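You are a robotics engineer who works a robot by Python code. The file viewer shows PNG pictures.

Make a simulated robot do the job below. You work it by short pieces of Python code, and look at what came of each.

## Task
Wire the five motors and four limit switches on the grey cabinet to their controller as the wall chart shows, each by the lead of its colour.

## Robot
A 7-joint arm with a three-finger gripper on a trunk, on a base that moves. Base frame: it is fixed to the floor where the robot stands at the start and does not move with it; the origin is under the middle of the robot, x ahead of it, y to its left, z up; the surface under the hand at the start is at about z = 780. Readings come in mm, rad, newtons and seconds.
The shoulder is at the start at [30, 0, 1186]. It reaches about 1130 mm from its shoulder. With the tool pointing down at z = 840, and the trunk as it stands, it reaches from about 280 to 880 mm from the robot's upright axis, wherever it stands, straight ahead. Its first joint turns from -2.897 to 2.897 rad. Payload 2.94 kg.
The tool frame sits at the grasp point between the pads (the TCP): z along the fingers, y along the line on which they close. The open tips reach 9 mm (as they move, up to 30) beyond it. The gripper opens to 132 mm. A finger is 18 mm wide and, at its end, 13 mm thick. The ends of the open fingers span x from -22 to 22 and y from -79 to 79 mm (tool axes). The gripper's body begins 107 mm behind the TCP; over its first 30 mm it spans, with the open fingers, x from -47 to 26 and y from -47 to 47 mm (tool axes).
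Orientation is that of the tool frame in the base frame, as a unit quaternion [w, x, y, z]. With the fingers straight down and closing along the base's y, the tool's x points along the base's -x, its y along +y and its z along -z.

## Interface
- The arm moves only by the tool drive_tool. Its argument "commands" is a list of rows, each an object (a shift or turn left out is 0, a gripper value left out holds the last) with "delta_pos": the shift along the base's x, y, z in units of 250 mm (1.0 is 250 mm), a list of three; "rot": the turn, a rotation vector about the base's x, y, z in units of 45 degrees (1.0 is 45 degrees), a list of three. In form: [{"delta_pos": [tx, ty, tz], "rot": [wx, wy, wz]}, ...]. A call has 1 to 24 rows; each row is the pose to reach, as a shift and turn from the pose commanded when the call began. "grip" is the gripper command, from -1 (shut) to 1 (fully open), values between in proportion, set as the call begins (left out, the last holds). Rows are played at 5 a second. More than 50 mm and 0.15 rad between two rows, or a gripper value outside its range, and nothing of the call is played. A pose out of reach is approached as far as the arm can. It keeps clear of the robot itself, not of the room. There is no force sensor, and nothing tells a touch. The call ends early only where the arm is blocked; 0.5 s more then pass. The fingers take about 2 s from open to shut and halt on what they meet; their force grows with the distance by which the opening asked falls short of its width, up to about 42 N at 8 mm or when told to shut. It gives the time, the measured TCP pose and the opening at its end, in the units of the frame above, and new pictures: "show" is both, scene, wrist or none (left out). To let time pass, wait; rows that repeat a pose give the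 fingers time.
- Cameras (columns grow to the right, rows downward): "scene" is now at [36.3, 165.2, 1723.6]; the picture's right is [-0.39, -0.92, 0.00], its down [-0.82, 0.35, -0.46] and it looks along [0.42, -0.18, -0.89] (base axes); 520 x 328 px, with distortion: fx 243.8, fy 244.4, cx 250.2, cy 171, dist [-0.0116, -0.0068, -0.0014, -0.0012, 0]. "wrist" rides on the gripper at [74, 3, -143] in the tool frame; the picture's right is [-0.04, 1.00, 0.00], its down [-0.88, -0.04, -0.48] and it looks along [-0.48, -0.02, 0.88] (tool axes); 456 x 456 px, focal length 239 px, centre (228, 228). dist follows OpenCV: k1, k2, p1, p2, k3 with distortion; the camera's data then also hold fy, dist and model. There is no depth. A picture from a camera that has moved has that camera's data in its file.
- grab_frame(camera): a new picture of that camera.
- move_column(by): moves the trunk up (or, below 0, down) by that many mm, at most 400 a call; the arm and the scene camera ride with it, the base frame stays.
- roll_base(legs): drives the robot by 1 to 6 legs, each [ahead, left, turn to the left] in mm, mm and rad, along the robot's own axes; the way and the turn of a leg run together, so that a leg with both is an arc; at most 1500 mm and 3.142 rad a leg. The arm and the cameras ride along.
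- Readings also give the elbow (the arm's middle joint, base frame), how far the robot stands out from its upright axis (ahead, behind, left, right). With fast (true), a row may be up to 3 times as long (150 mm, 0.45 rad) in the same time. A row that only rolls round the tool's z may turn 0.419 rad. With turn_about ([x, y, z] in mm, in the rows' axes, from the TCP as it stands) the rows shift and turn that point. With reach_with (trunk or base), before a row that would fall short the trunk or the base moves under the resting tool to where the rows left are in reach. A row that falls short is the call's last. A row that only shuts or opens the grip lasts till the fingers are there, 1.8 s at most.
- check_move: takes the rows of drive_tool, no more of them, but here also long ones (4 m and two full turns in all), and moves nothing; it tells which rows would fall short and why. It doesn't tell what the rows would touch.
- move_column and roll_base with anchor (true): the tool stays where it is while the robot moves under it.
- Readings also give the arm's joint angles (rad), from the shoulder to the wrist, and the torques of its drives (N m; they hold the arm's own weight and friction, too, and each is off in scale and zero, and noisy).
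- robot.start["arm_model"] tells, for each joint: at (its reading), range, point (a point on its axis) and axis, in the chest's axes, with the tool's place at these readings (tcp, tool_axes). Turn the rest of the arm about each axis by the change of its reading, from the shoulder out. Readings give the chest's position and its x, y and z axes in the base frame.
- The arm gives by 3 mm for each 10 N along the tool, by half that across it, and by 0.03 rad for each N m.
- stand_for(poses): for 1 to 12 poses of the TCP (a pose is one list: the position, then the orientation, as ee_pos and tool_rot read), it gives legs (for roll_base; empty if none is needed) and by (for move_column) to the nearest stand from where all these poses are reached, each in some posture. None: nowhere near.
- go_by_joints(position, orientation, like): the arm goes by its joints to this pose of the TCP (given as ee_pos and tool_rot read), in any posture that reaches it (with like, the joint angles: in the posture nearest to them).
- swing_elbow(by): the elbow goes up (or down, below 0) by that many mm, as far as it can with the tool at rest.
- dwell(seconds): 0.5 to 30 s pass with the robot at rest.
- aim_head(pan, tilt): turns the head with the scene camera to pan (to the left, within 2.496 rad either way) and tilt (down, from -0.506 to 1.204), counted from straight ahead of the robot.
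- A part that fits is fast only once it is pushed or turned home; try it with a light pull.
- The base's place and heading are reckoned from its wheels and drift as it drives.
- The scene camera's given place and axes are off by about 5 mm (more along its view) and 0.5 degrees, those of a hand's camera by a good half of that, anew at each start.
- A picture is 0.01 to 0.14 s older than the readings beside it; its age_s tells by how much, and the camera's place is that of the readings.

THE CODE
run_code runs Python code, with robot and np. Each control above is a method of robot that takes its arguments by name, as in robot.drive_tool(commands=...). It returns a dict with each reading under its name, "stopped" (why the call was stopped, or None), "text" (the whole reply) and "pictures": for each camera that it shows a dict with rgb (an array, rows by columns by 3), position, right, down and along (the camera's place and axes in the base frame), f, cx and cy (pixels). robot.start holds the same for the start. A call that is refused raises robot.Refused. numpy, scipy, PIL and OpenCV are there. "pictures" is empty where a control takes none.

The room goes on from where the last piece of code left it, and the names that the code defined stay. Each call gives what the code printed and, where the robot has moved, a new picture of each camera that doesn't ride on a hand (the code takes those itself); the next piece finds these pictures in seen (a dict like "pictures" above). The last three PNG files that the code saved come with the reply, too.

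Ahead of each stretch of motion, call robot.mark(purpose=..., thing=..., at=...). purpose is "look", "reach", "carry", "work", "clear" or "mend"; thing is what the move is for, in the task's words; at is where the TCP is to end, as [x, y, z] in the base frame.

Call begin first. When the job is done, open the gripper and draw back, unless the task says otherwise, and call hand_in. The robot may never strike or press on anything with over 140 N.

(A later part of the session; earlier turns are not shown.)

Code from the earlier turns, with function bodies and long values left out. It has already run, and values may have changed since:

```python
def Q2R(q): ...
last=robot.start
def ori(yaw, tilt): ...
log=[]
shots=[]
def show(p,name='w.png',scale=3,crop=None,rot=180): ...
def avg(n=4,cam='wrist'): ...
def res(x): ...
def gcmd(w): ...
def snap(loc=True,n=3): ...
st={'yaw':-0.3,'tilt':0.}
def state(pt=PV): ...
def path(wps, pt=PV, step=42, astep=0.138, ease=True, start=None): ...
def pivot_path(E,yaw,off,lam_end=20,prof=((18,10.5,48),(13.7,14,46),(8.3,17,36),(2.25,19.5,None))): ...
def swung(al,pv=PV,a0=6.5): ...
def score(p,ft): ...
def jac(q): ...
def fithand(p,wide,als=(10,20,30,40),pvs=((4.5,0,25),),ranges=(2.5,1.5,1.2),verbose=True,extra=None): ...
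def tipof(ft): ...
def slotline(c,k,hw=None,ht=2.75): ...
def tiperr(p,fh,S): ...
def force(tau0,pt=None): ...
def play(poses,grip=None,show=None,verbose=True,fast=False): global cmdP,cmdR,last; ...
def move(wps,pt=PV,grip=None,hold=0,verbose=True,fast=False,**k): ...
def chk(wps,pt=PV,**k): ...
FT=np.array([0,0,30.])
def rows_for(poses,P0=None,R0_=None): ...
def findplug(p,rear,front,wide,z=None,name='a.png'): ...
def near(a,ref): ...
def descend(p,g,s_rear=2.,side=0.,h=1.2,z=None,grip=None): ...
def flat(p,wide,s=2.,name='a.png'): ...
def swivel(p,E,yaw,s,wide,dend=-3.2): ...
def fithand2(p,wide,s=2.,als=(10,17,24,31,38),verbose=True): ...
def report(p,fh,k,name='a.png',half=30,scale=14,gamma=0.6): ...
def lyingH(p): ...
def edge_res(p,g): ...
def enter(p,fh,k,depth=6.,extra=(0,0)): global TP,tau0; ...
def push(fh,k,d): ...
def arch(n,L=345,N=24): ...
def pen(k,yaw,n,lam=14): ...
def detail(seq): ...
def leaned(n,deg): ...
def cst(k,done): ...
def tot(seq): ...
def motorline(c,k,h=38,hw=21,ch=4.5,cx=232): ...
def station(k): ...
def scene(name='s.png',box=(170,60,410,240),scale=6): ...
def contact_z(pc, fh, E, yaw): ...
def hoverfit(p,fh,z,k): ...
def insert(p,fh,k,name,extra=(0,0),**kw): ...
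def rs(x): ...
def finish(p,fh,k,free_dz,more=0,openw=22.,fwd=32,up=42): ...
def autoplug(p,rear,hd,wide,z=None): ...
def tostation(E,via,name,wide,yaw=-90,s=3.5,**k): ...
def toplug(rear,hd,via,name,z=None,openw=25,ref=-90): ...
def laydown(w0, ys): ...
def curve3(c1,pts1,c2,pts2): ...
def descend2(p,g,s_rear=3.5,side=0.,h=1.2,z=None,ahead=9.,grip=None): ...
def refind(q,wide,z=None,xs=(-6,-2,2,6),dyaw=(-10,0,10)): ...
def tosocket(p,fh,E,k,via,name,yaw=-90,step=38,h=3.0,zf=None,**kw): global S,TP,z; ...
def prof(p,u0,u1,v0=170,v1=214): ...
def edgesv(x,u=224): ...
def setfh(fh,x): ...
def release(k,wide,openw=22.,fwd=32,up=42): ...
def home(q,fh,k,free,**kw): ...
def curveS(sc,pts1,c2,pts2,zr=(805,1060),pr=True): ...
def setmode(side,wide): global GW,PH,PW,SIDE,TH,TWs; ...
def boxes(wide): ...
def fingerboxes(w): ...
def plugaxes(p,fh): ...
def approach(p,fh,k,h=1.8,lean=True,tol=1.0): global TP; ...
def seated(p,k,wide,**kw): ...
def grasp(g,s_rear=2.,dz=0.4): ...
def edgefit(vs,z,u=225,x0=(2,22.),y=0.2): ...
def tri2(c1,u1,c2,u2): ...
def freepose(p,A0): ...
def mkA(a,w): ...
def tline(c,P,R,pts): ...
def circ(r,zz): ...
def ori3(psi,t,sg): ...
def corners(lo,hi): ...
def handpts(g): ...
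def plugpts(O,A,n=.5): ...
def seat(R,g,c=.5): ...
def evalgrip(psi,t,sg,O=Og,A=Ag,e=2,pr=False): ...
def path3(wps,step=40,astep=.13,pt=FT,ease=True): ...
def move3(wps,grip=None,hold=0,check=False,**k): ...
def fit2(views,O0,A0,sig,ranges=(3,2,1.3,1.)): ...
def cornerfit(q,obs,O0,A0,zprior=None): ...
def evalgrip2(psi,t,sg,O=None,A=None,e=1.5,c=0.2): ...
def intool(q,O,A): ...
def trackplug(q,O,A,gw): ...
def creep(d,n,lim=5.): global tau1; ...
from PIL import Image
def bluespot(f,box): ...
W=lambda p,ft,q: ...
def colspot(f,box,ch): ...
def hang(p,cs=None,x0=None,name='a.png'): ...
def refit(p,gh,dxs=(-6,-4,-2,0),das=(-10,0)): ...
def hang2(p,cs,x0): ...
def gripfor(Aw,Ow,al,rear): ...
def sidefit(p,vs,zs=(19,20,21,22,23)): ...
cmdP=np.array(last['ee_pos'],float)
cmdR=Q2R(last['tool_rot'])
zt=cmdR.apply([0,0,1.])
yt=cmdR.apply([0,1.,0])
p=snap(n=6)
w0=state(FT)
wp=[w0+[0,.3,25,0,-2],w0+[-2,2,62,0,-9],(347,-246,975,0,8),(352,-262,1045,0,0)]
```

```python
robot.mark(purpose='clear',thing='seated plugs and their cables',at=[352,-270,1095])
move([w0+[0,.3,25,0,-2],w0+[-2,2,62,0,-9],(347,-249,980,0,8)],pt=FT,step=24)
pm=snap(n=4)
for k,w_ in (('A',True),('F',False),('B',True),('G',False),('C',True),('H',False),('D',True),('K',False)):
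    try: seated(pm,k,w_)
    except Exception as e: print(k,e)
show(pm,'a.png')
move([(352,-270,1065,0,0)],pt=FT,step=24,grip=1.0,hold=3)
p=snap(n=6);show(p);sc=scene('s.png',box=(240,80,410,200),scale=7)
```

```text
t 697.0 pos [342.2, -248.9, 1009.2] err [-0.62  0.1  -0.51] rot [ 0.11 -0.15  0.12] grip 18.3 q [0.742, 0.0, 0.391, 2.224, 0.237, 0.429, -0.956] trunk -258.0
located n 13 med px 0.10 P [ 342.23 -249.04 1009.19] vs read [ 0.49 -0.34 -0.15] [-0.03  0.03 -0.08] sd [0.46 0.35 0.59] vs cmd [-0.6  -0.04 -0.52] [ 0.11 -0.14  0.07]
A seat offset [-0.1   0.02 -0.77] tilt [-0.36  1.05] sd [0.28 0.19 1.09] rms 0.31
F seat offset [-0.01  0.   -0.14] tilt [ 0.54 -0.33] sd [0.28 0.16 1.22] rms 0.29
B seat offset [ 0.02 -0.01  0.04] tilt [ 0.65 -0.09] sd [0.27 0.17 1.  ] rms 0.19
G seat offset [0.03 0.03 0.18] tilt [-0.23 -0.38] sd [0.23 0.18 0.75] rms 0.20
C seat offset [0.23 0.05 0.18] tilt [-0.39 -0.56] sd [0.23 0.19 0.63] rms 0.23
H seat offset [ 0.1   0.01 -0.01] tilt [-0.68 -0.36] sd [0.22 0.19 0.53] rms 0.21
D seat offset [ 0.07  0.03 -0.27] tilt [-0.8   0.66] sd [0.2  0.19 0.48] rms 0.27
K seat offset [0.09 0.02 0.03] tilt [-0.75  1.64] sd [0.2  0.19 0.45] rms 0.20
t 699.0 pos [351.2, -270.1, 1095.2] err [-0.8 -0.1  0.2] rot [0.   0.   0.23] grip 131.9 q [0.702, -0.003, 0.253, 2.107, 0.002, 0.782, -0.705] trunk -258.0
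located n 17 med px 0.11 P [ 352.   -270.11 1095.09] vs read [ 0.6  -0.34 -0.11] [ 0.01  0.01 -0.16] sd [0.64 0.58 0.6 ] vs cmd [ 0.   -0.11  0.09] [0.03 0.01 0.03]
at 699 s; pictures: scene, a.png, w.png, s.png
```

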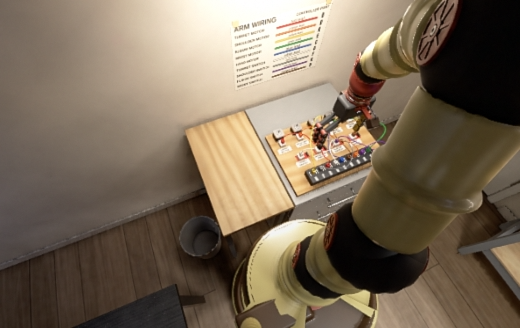

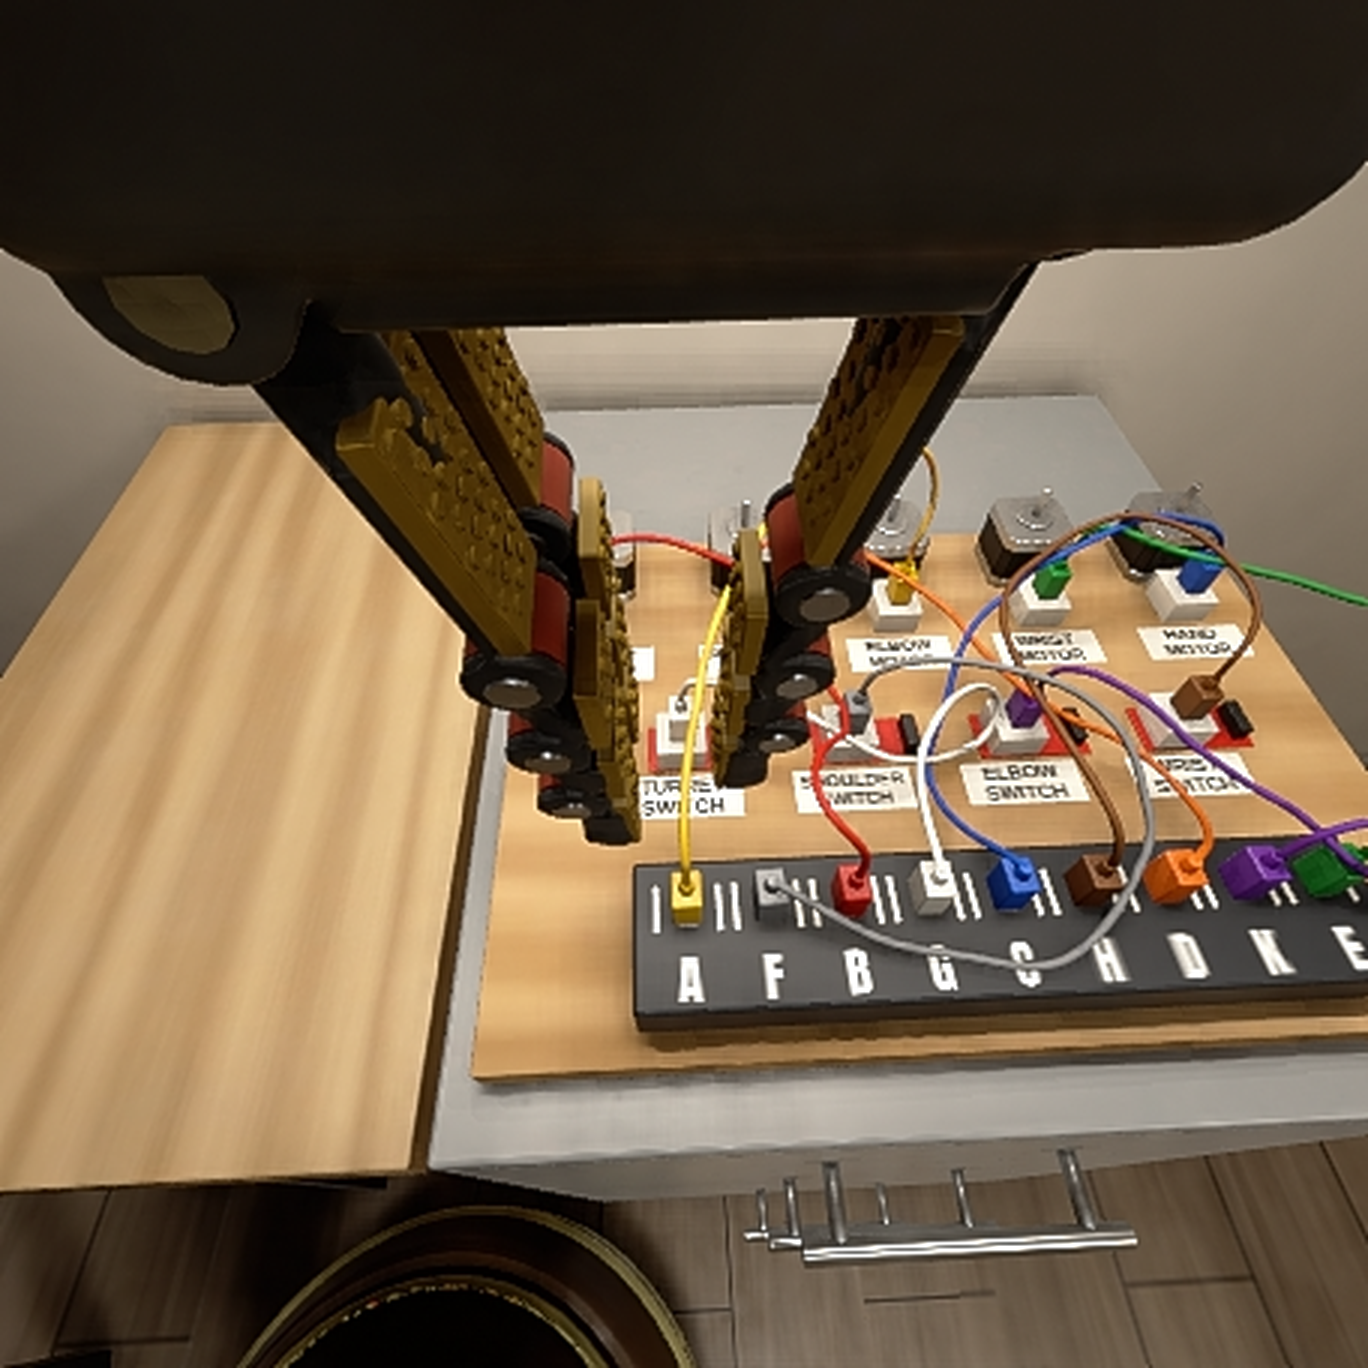

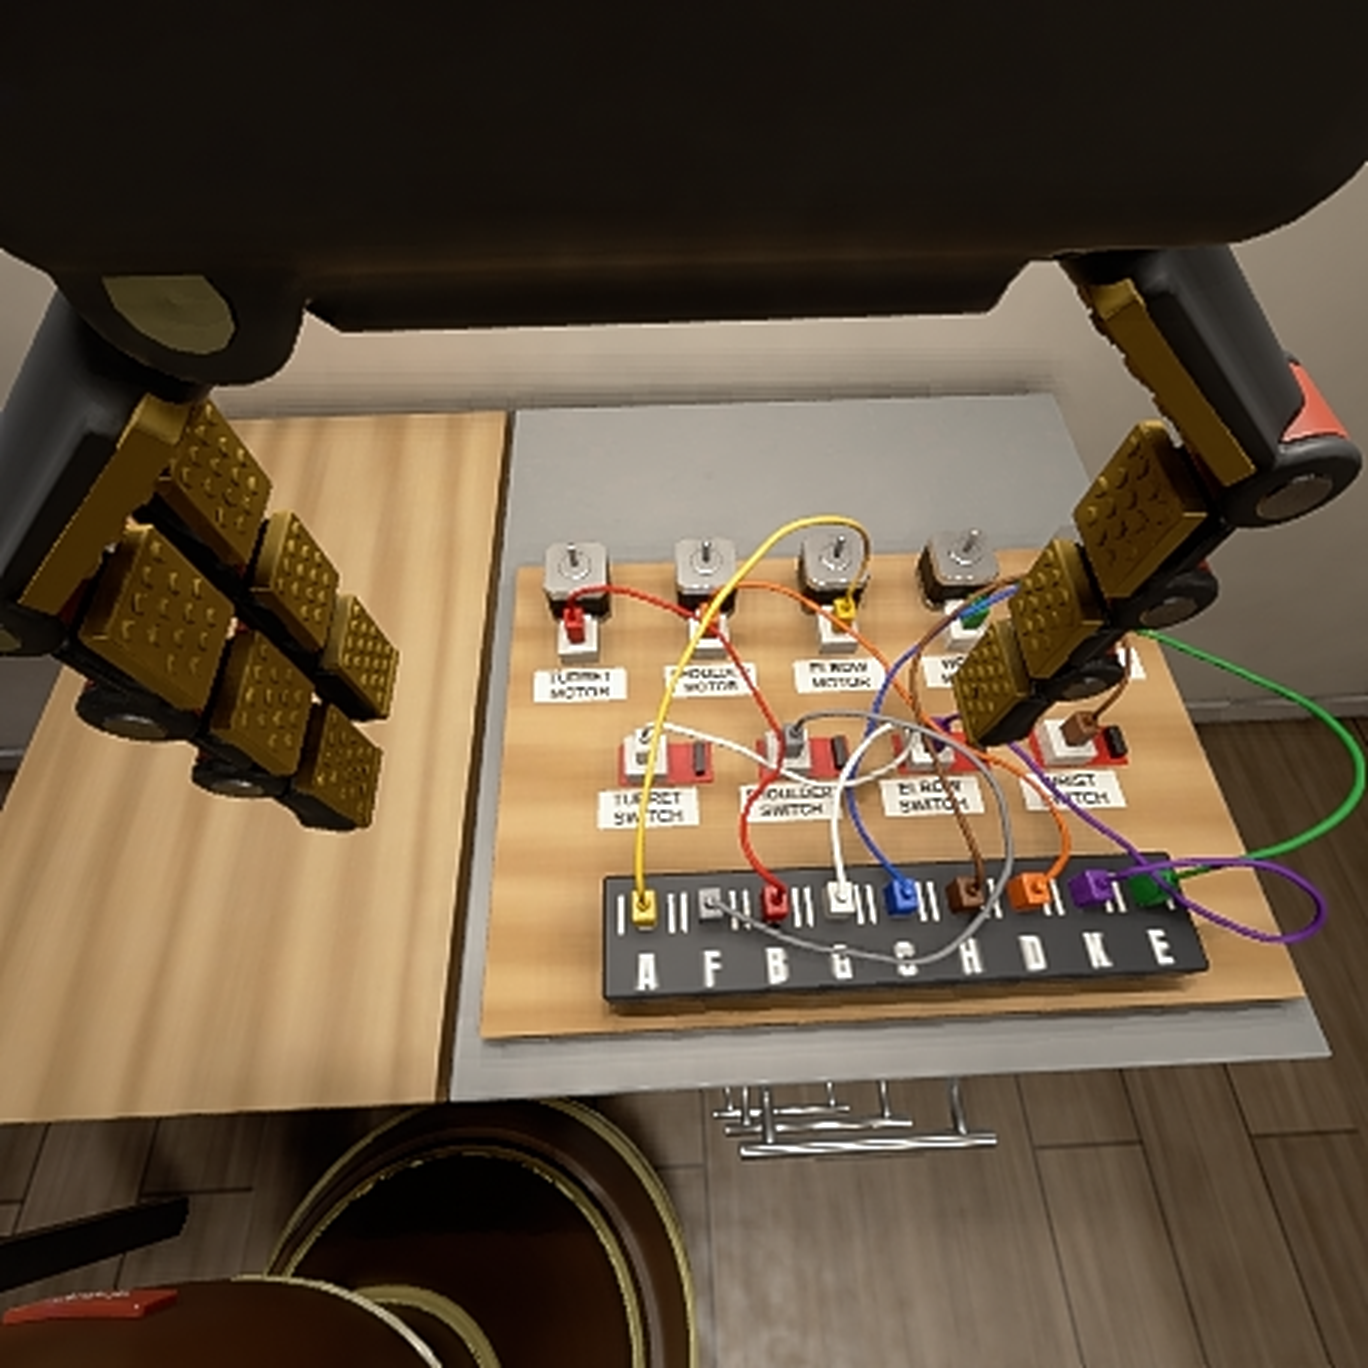

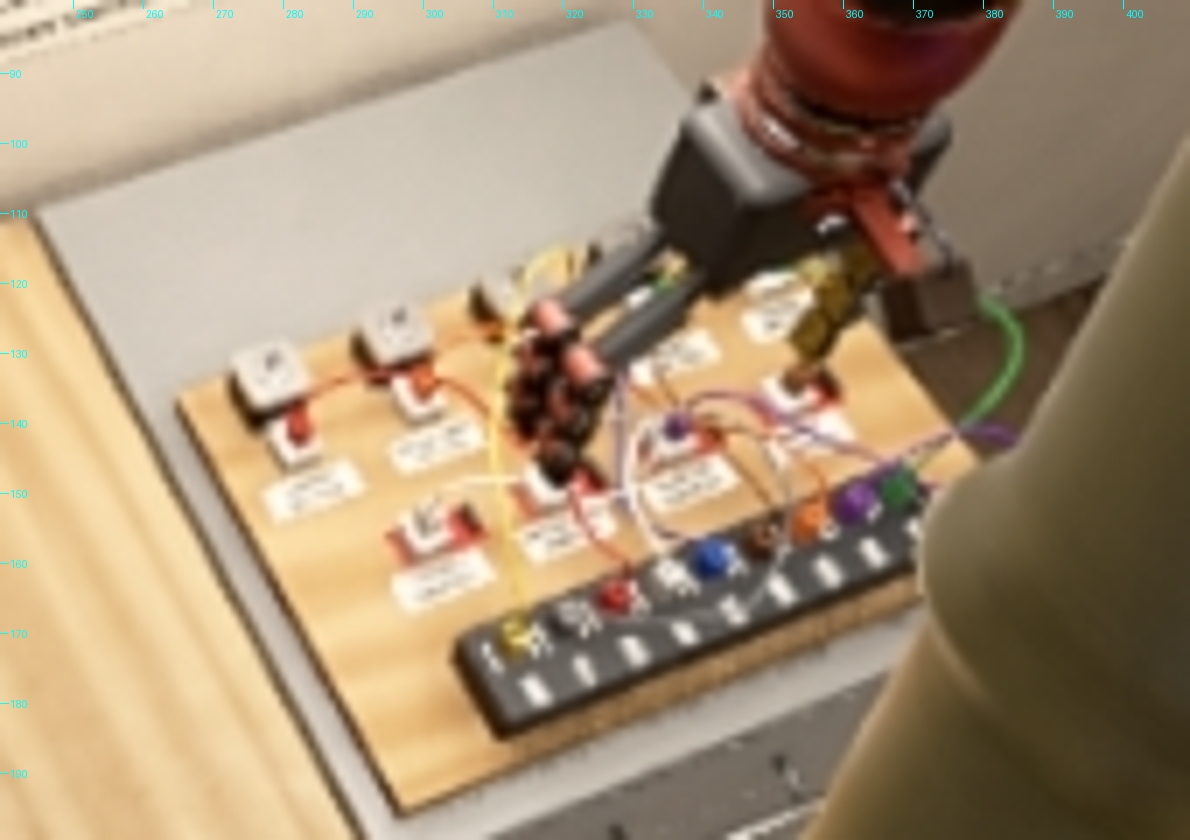

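```python
setmode(False,True)
plow=[s for s in shots if abs(s['P'][2]-887.0)<.3 and abs(s['P'][0]-336)<.3][-1]
def chkall(q,ks):
    for k in ks:
        w_=k[0]=='m' or k in 'ABCDE'
        try: seated(q,k,w_)
        except Exception as e: print(k,'-',e)
print('low view');chkall(plow,['s2','s3','m3','m4','m5'])
print('mid view');chkall(pm,['s2','s3','s4','m3','m4','m5','E'])
print('top view');chkall(p,['m1','m2','m3','s1','s2','s4','A','F','B','G','C','H','D','K','E'])
import cv2
sc=avg(6,'scene')
src=np.float32([[229,24],[325,-2],[314,67],[234,92]]);dst=np.float32([[0,0],[1100,0],[1100,800],[0,800]])
Image.fromarray(cv2.warpPerspective(sc['rgb'],cv2.getPerspectiveTransform(src,dst),(1150,830),flags=cv2.INTER_CUBIC)).save('s.png')
show(p,'w.png',scale=5,crop=(10,110,300,290))
```

```text
low view
s2 seat offset [-0.01 -0.04  0.58] tilt [ 1.11 -1.34] sd [0.28 0.16 0.37] rms 0.21
s3 seat offset [0.06 0.02 0.32] tilt [0.27 0.38] sd [0.25 0.17 0.27] rms 0.18
m3 seat offset [0.   0.01 0.02] tilt [-0.04 -0.79] sd [0.29 0.17 0.38] rms 0.32
m4 seat offset [-0.    0.01  0.24] tilt [0.19 0.12] sd [0.26 0.18 0.31] rms 0.12
m5 seat offset [ 0.1   0.05 -0.1 ] tilt [-1.11 -0.27] sd [0.25 0.18 0.3 ] rms 0.23
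mid view
s2 seat offset [0.02 0.01 0.43] tilt [ 0.48 -0.98] sd [0.28 0.18 0.73] rms 0.14
s3 seat offset [0.09 0.04 0.38] tilt [-0.4  1.2] sd [0.26 0.18 0.55] rms 0.19
s4 seat offset [0.13 0.03 0.41] tilt [-0.71 -0.41] sd [0.24 0.19 0.45] rms 0.20
m3 seat offset [0.02 0.02 0.22] tilt [0.05 0.14] sd [0.28 0.18 0.62] rms 0.20
m4 seat offset [0.05 0.03 0.22] tilt [-0.3  -0.06] sd [0.27 0.18 0.53] rms 0.15
m5 seat offset [0.16 0.06 0.45] tilt [-1.16  0.89] sd [0.26 0.19 0.46] rms 0.19
E seat offset [ 0.08  0.02 -0.65] tilt [1.41 0.25] sd [0.18 0.2  0.48] rms 0.49
top view
m1 seat offset [ 0.03 -0.02  0.71] tilt [0.36 0.04] sd [0.29 0.18 0.97] rms 0.21
m2 seat offset [ 0.02 -0.03  0.84] tilt [0.69 0.01] sd [0.29 0.19 0.98] rms 0.29
m3 seat offset [0.03 0.   0.69] tilt [-0.02 -0.48] sd [0.29 0.19 0.95] rms 0.21
s1 seat offset [ 0.03 -0.    0.44] tilt [ 0.31 -0.29] sd [0.29 0.19 1.23] rms 0.26
s2 seat offset [0.05 0.02 0.68] tilt [0.47 0.37] sd [0.28 0.19 1.09] rms 0.18
s4 seat offset [0.09 0.02 0.52] tilt [-0.3   0.28] sd [0.26 0.19 0.7 ] rms 0.20
A seat offset [-0.08  0.06 -0.21] tilt [-0.14  0.61] sd [0.27 0.17 1.69] rms 0.13
F seat offset [ 0.09 -0.08  0.83] tilt [ 0.08 -0.59] sd [0.27 0.18 1.68] rms 0.20
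B seat offset [-0.1  -0.03 -0.48] tilt [0.58 0.49] sd [0.26 0.18 1.47] rms 0.14
G seat offset [0.18 0.07 0.11] tilt [-0.45 -0.22] sd [0.25 0.19 1.29] rms 0.29
C seat offset [0.22 0.05 0.15] tilt [-0.46 -0.06] sd [0.26 0.19 1.04] rms 0.20
H seat offset [ 0.08  0.02 -0.31] tilt [-0.39 -0.58] sd [0.25 0.19 0.92] rms 0.30
D seat offset [ 0.13  0.04 -0.2 ] tilt [-0.07  0.26] sd [0.26 0.19 0.85] rms 0.26
K seat offset [0.09 0.02 0.04] tilt [0.08 0.7 ] sd [0.25 0.2  0.71] rms 0.31
E seat offset [-0.03 -0.    0.23] tilt [1.4  0.41] sd [0.23 0.2  0.81] rms 0.32
at 699 s; pictures: s.png, w.png
```

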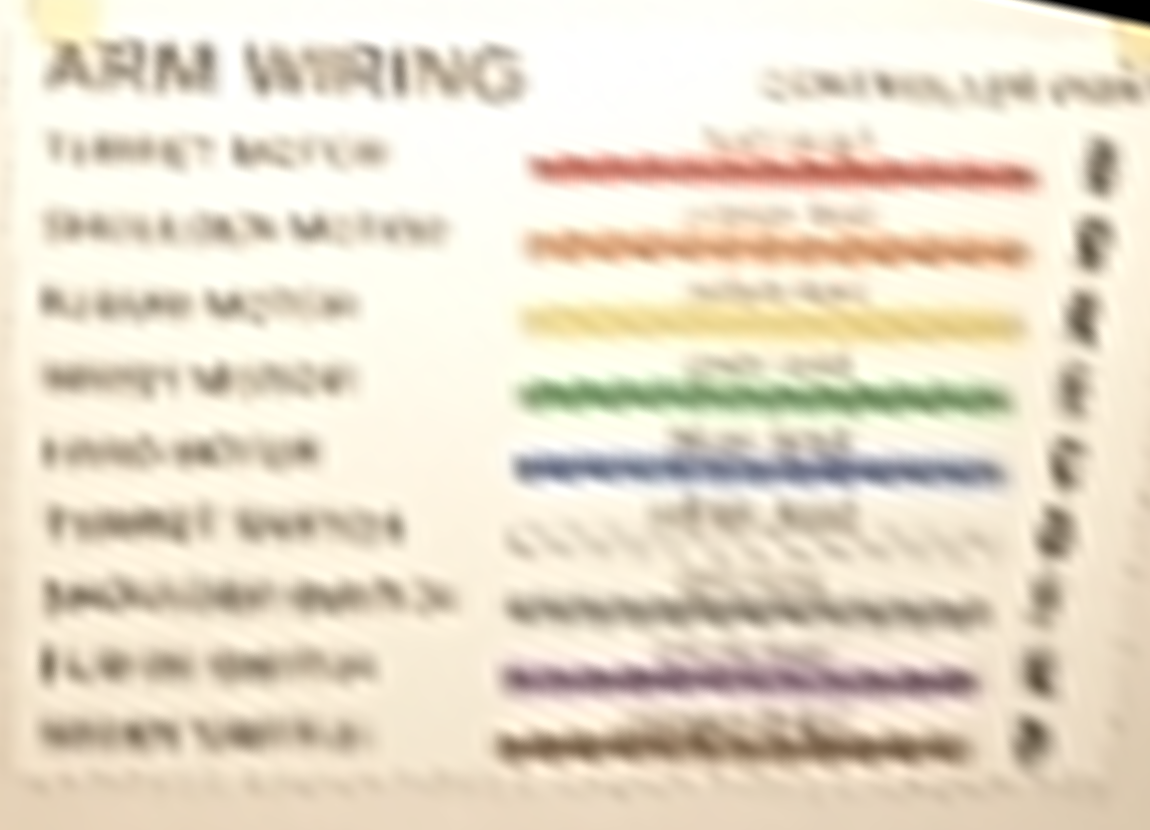

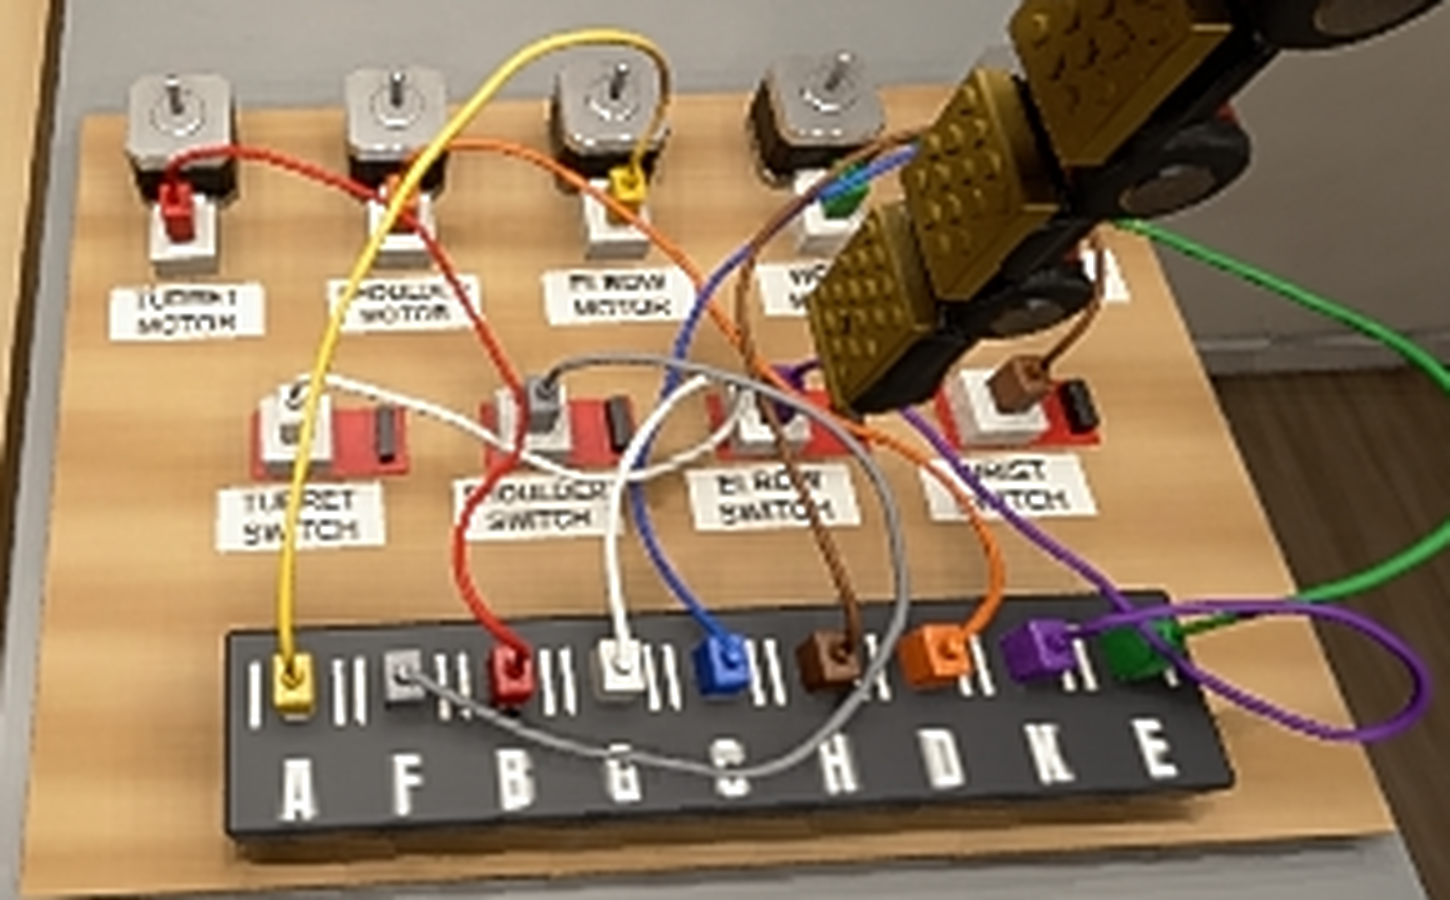

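Request:
hand_in()

```text
Handed in.
```

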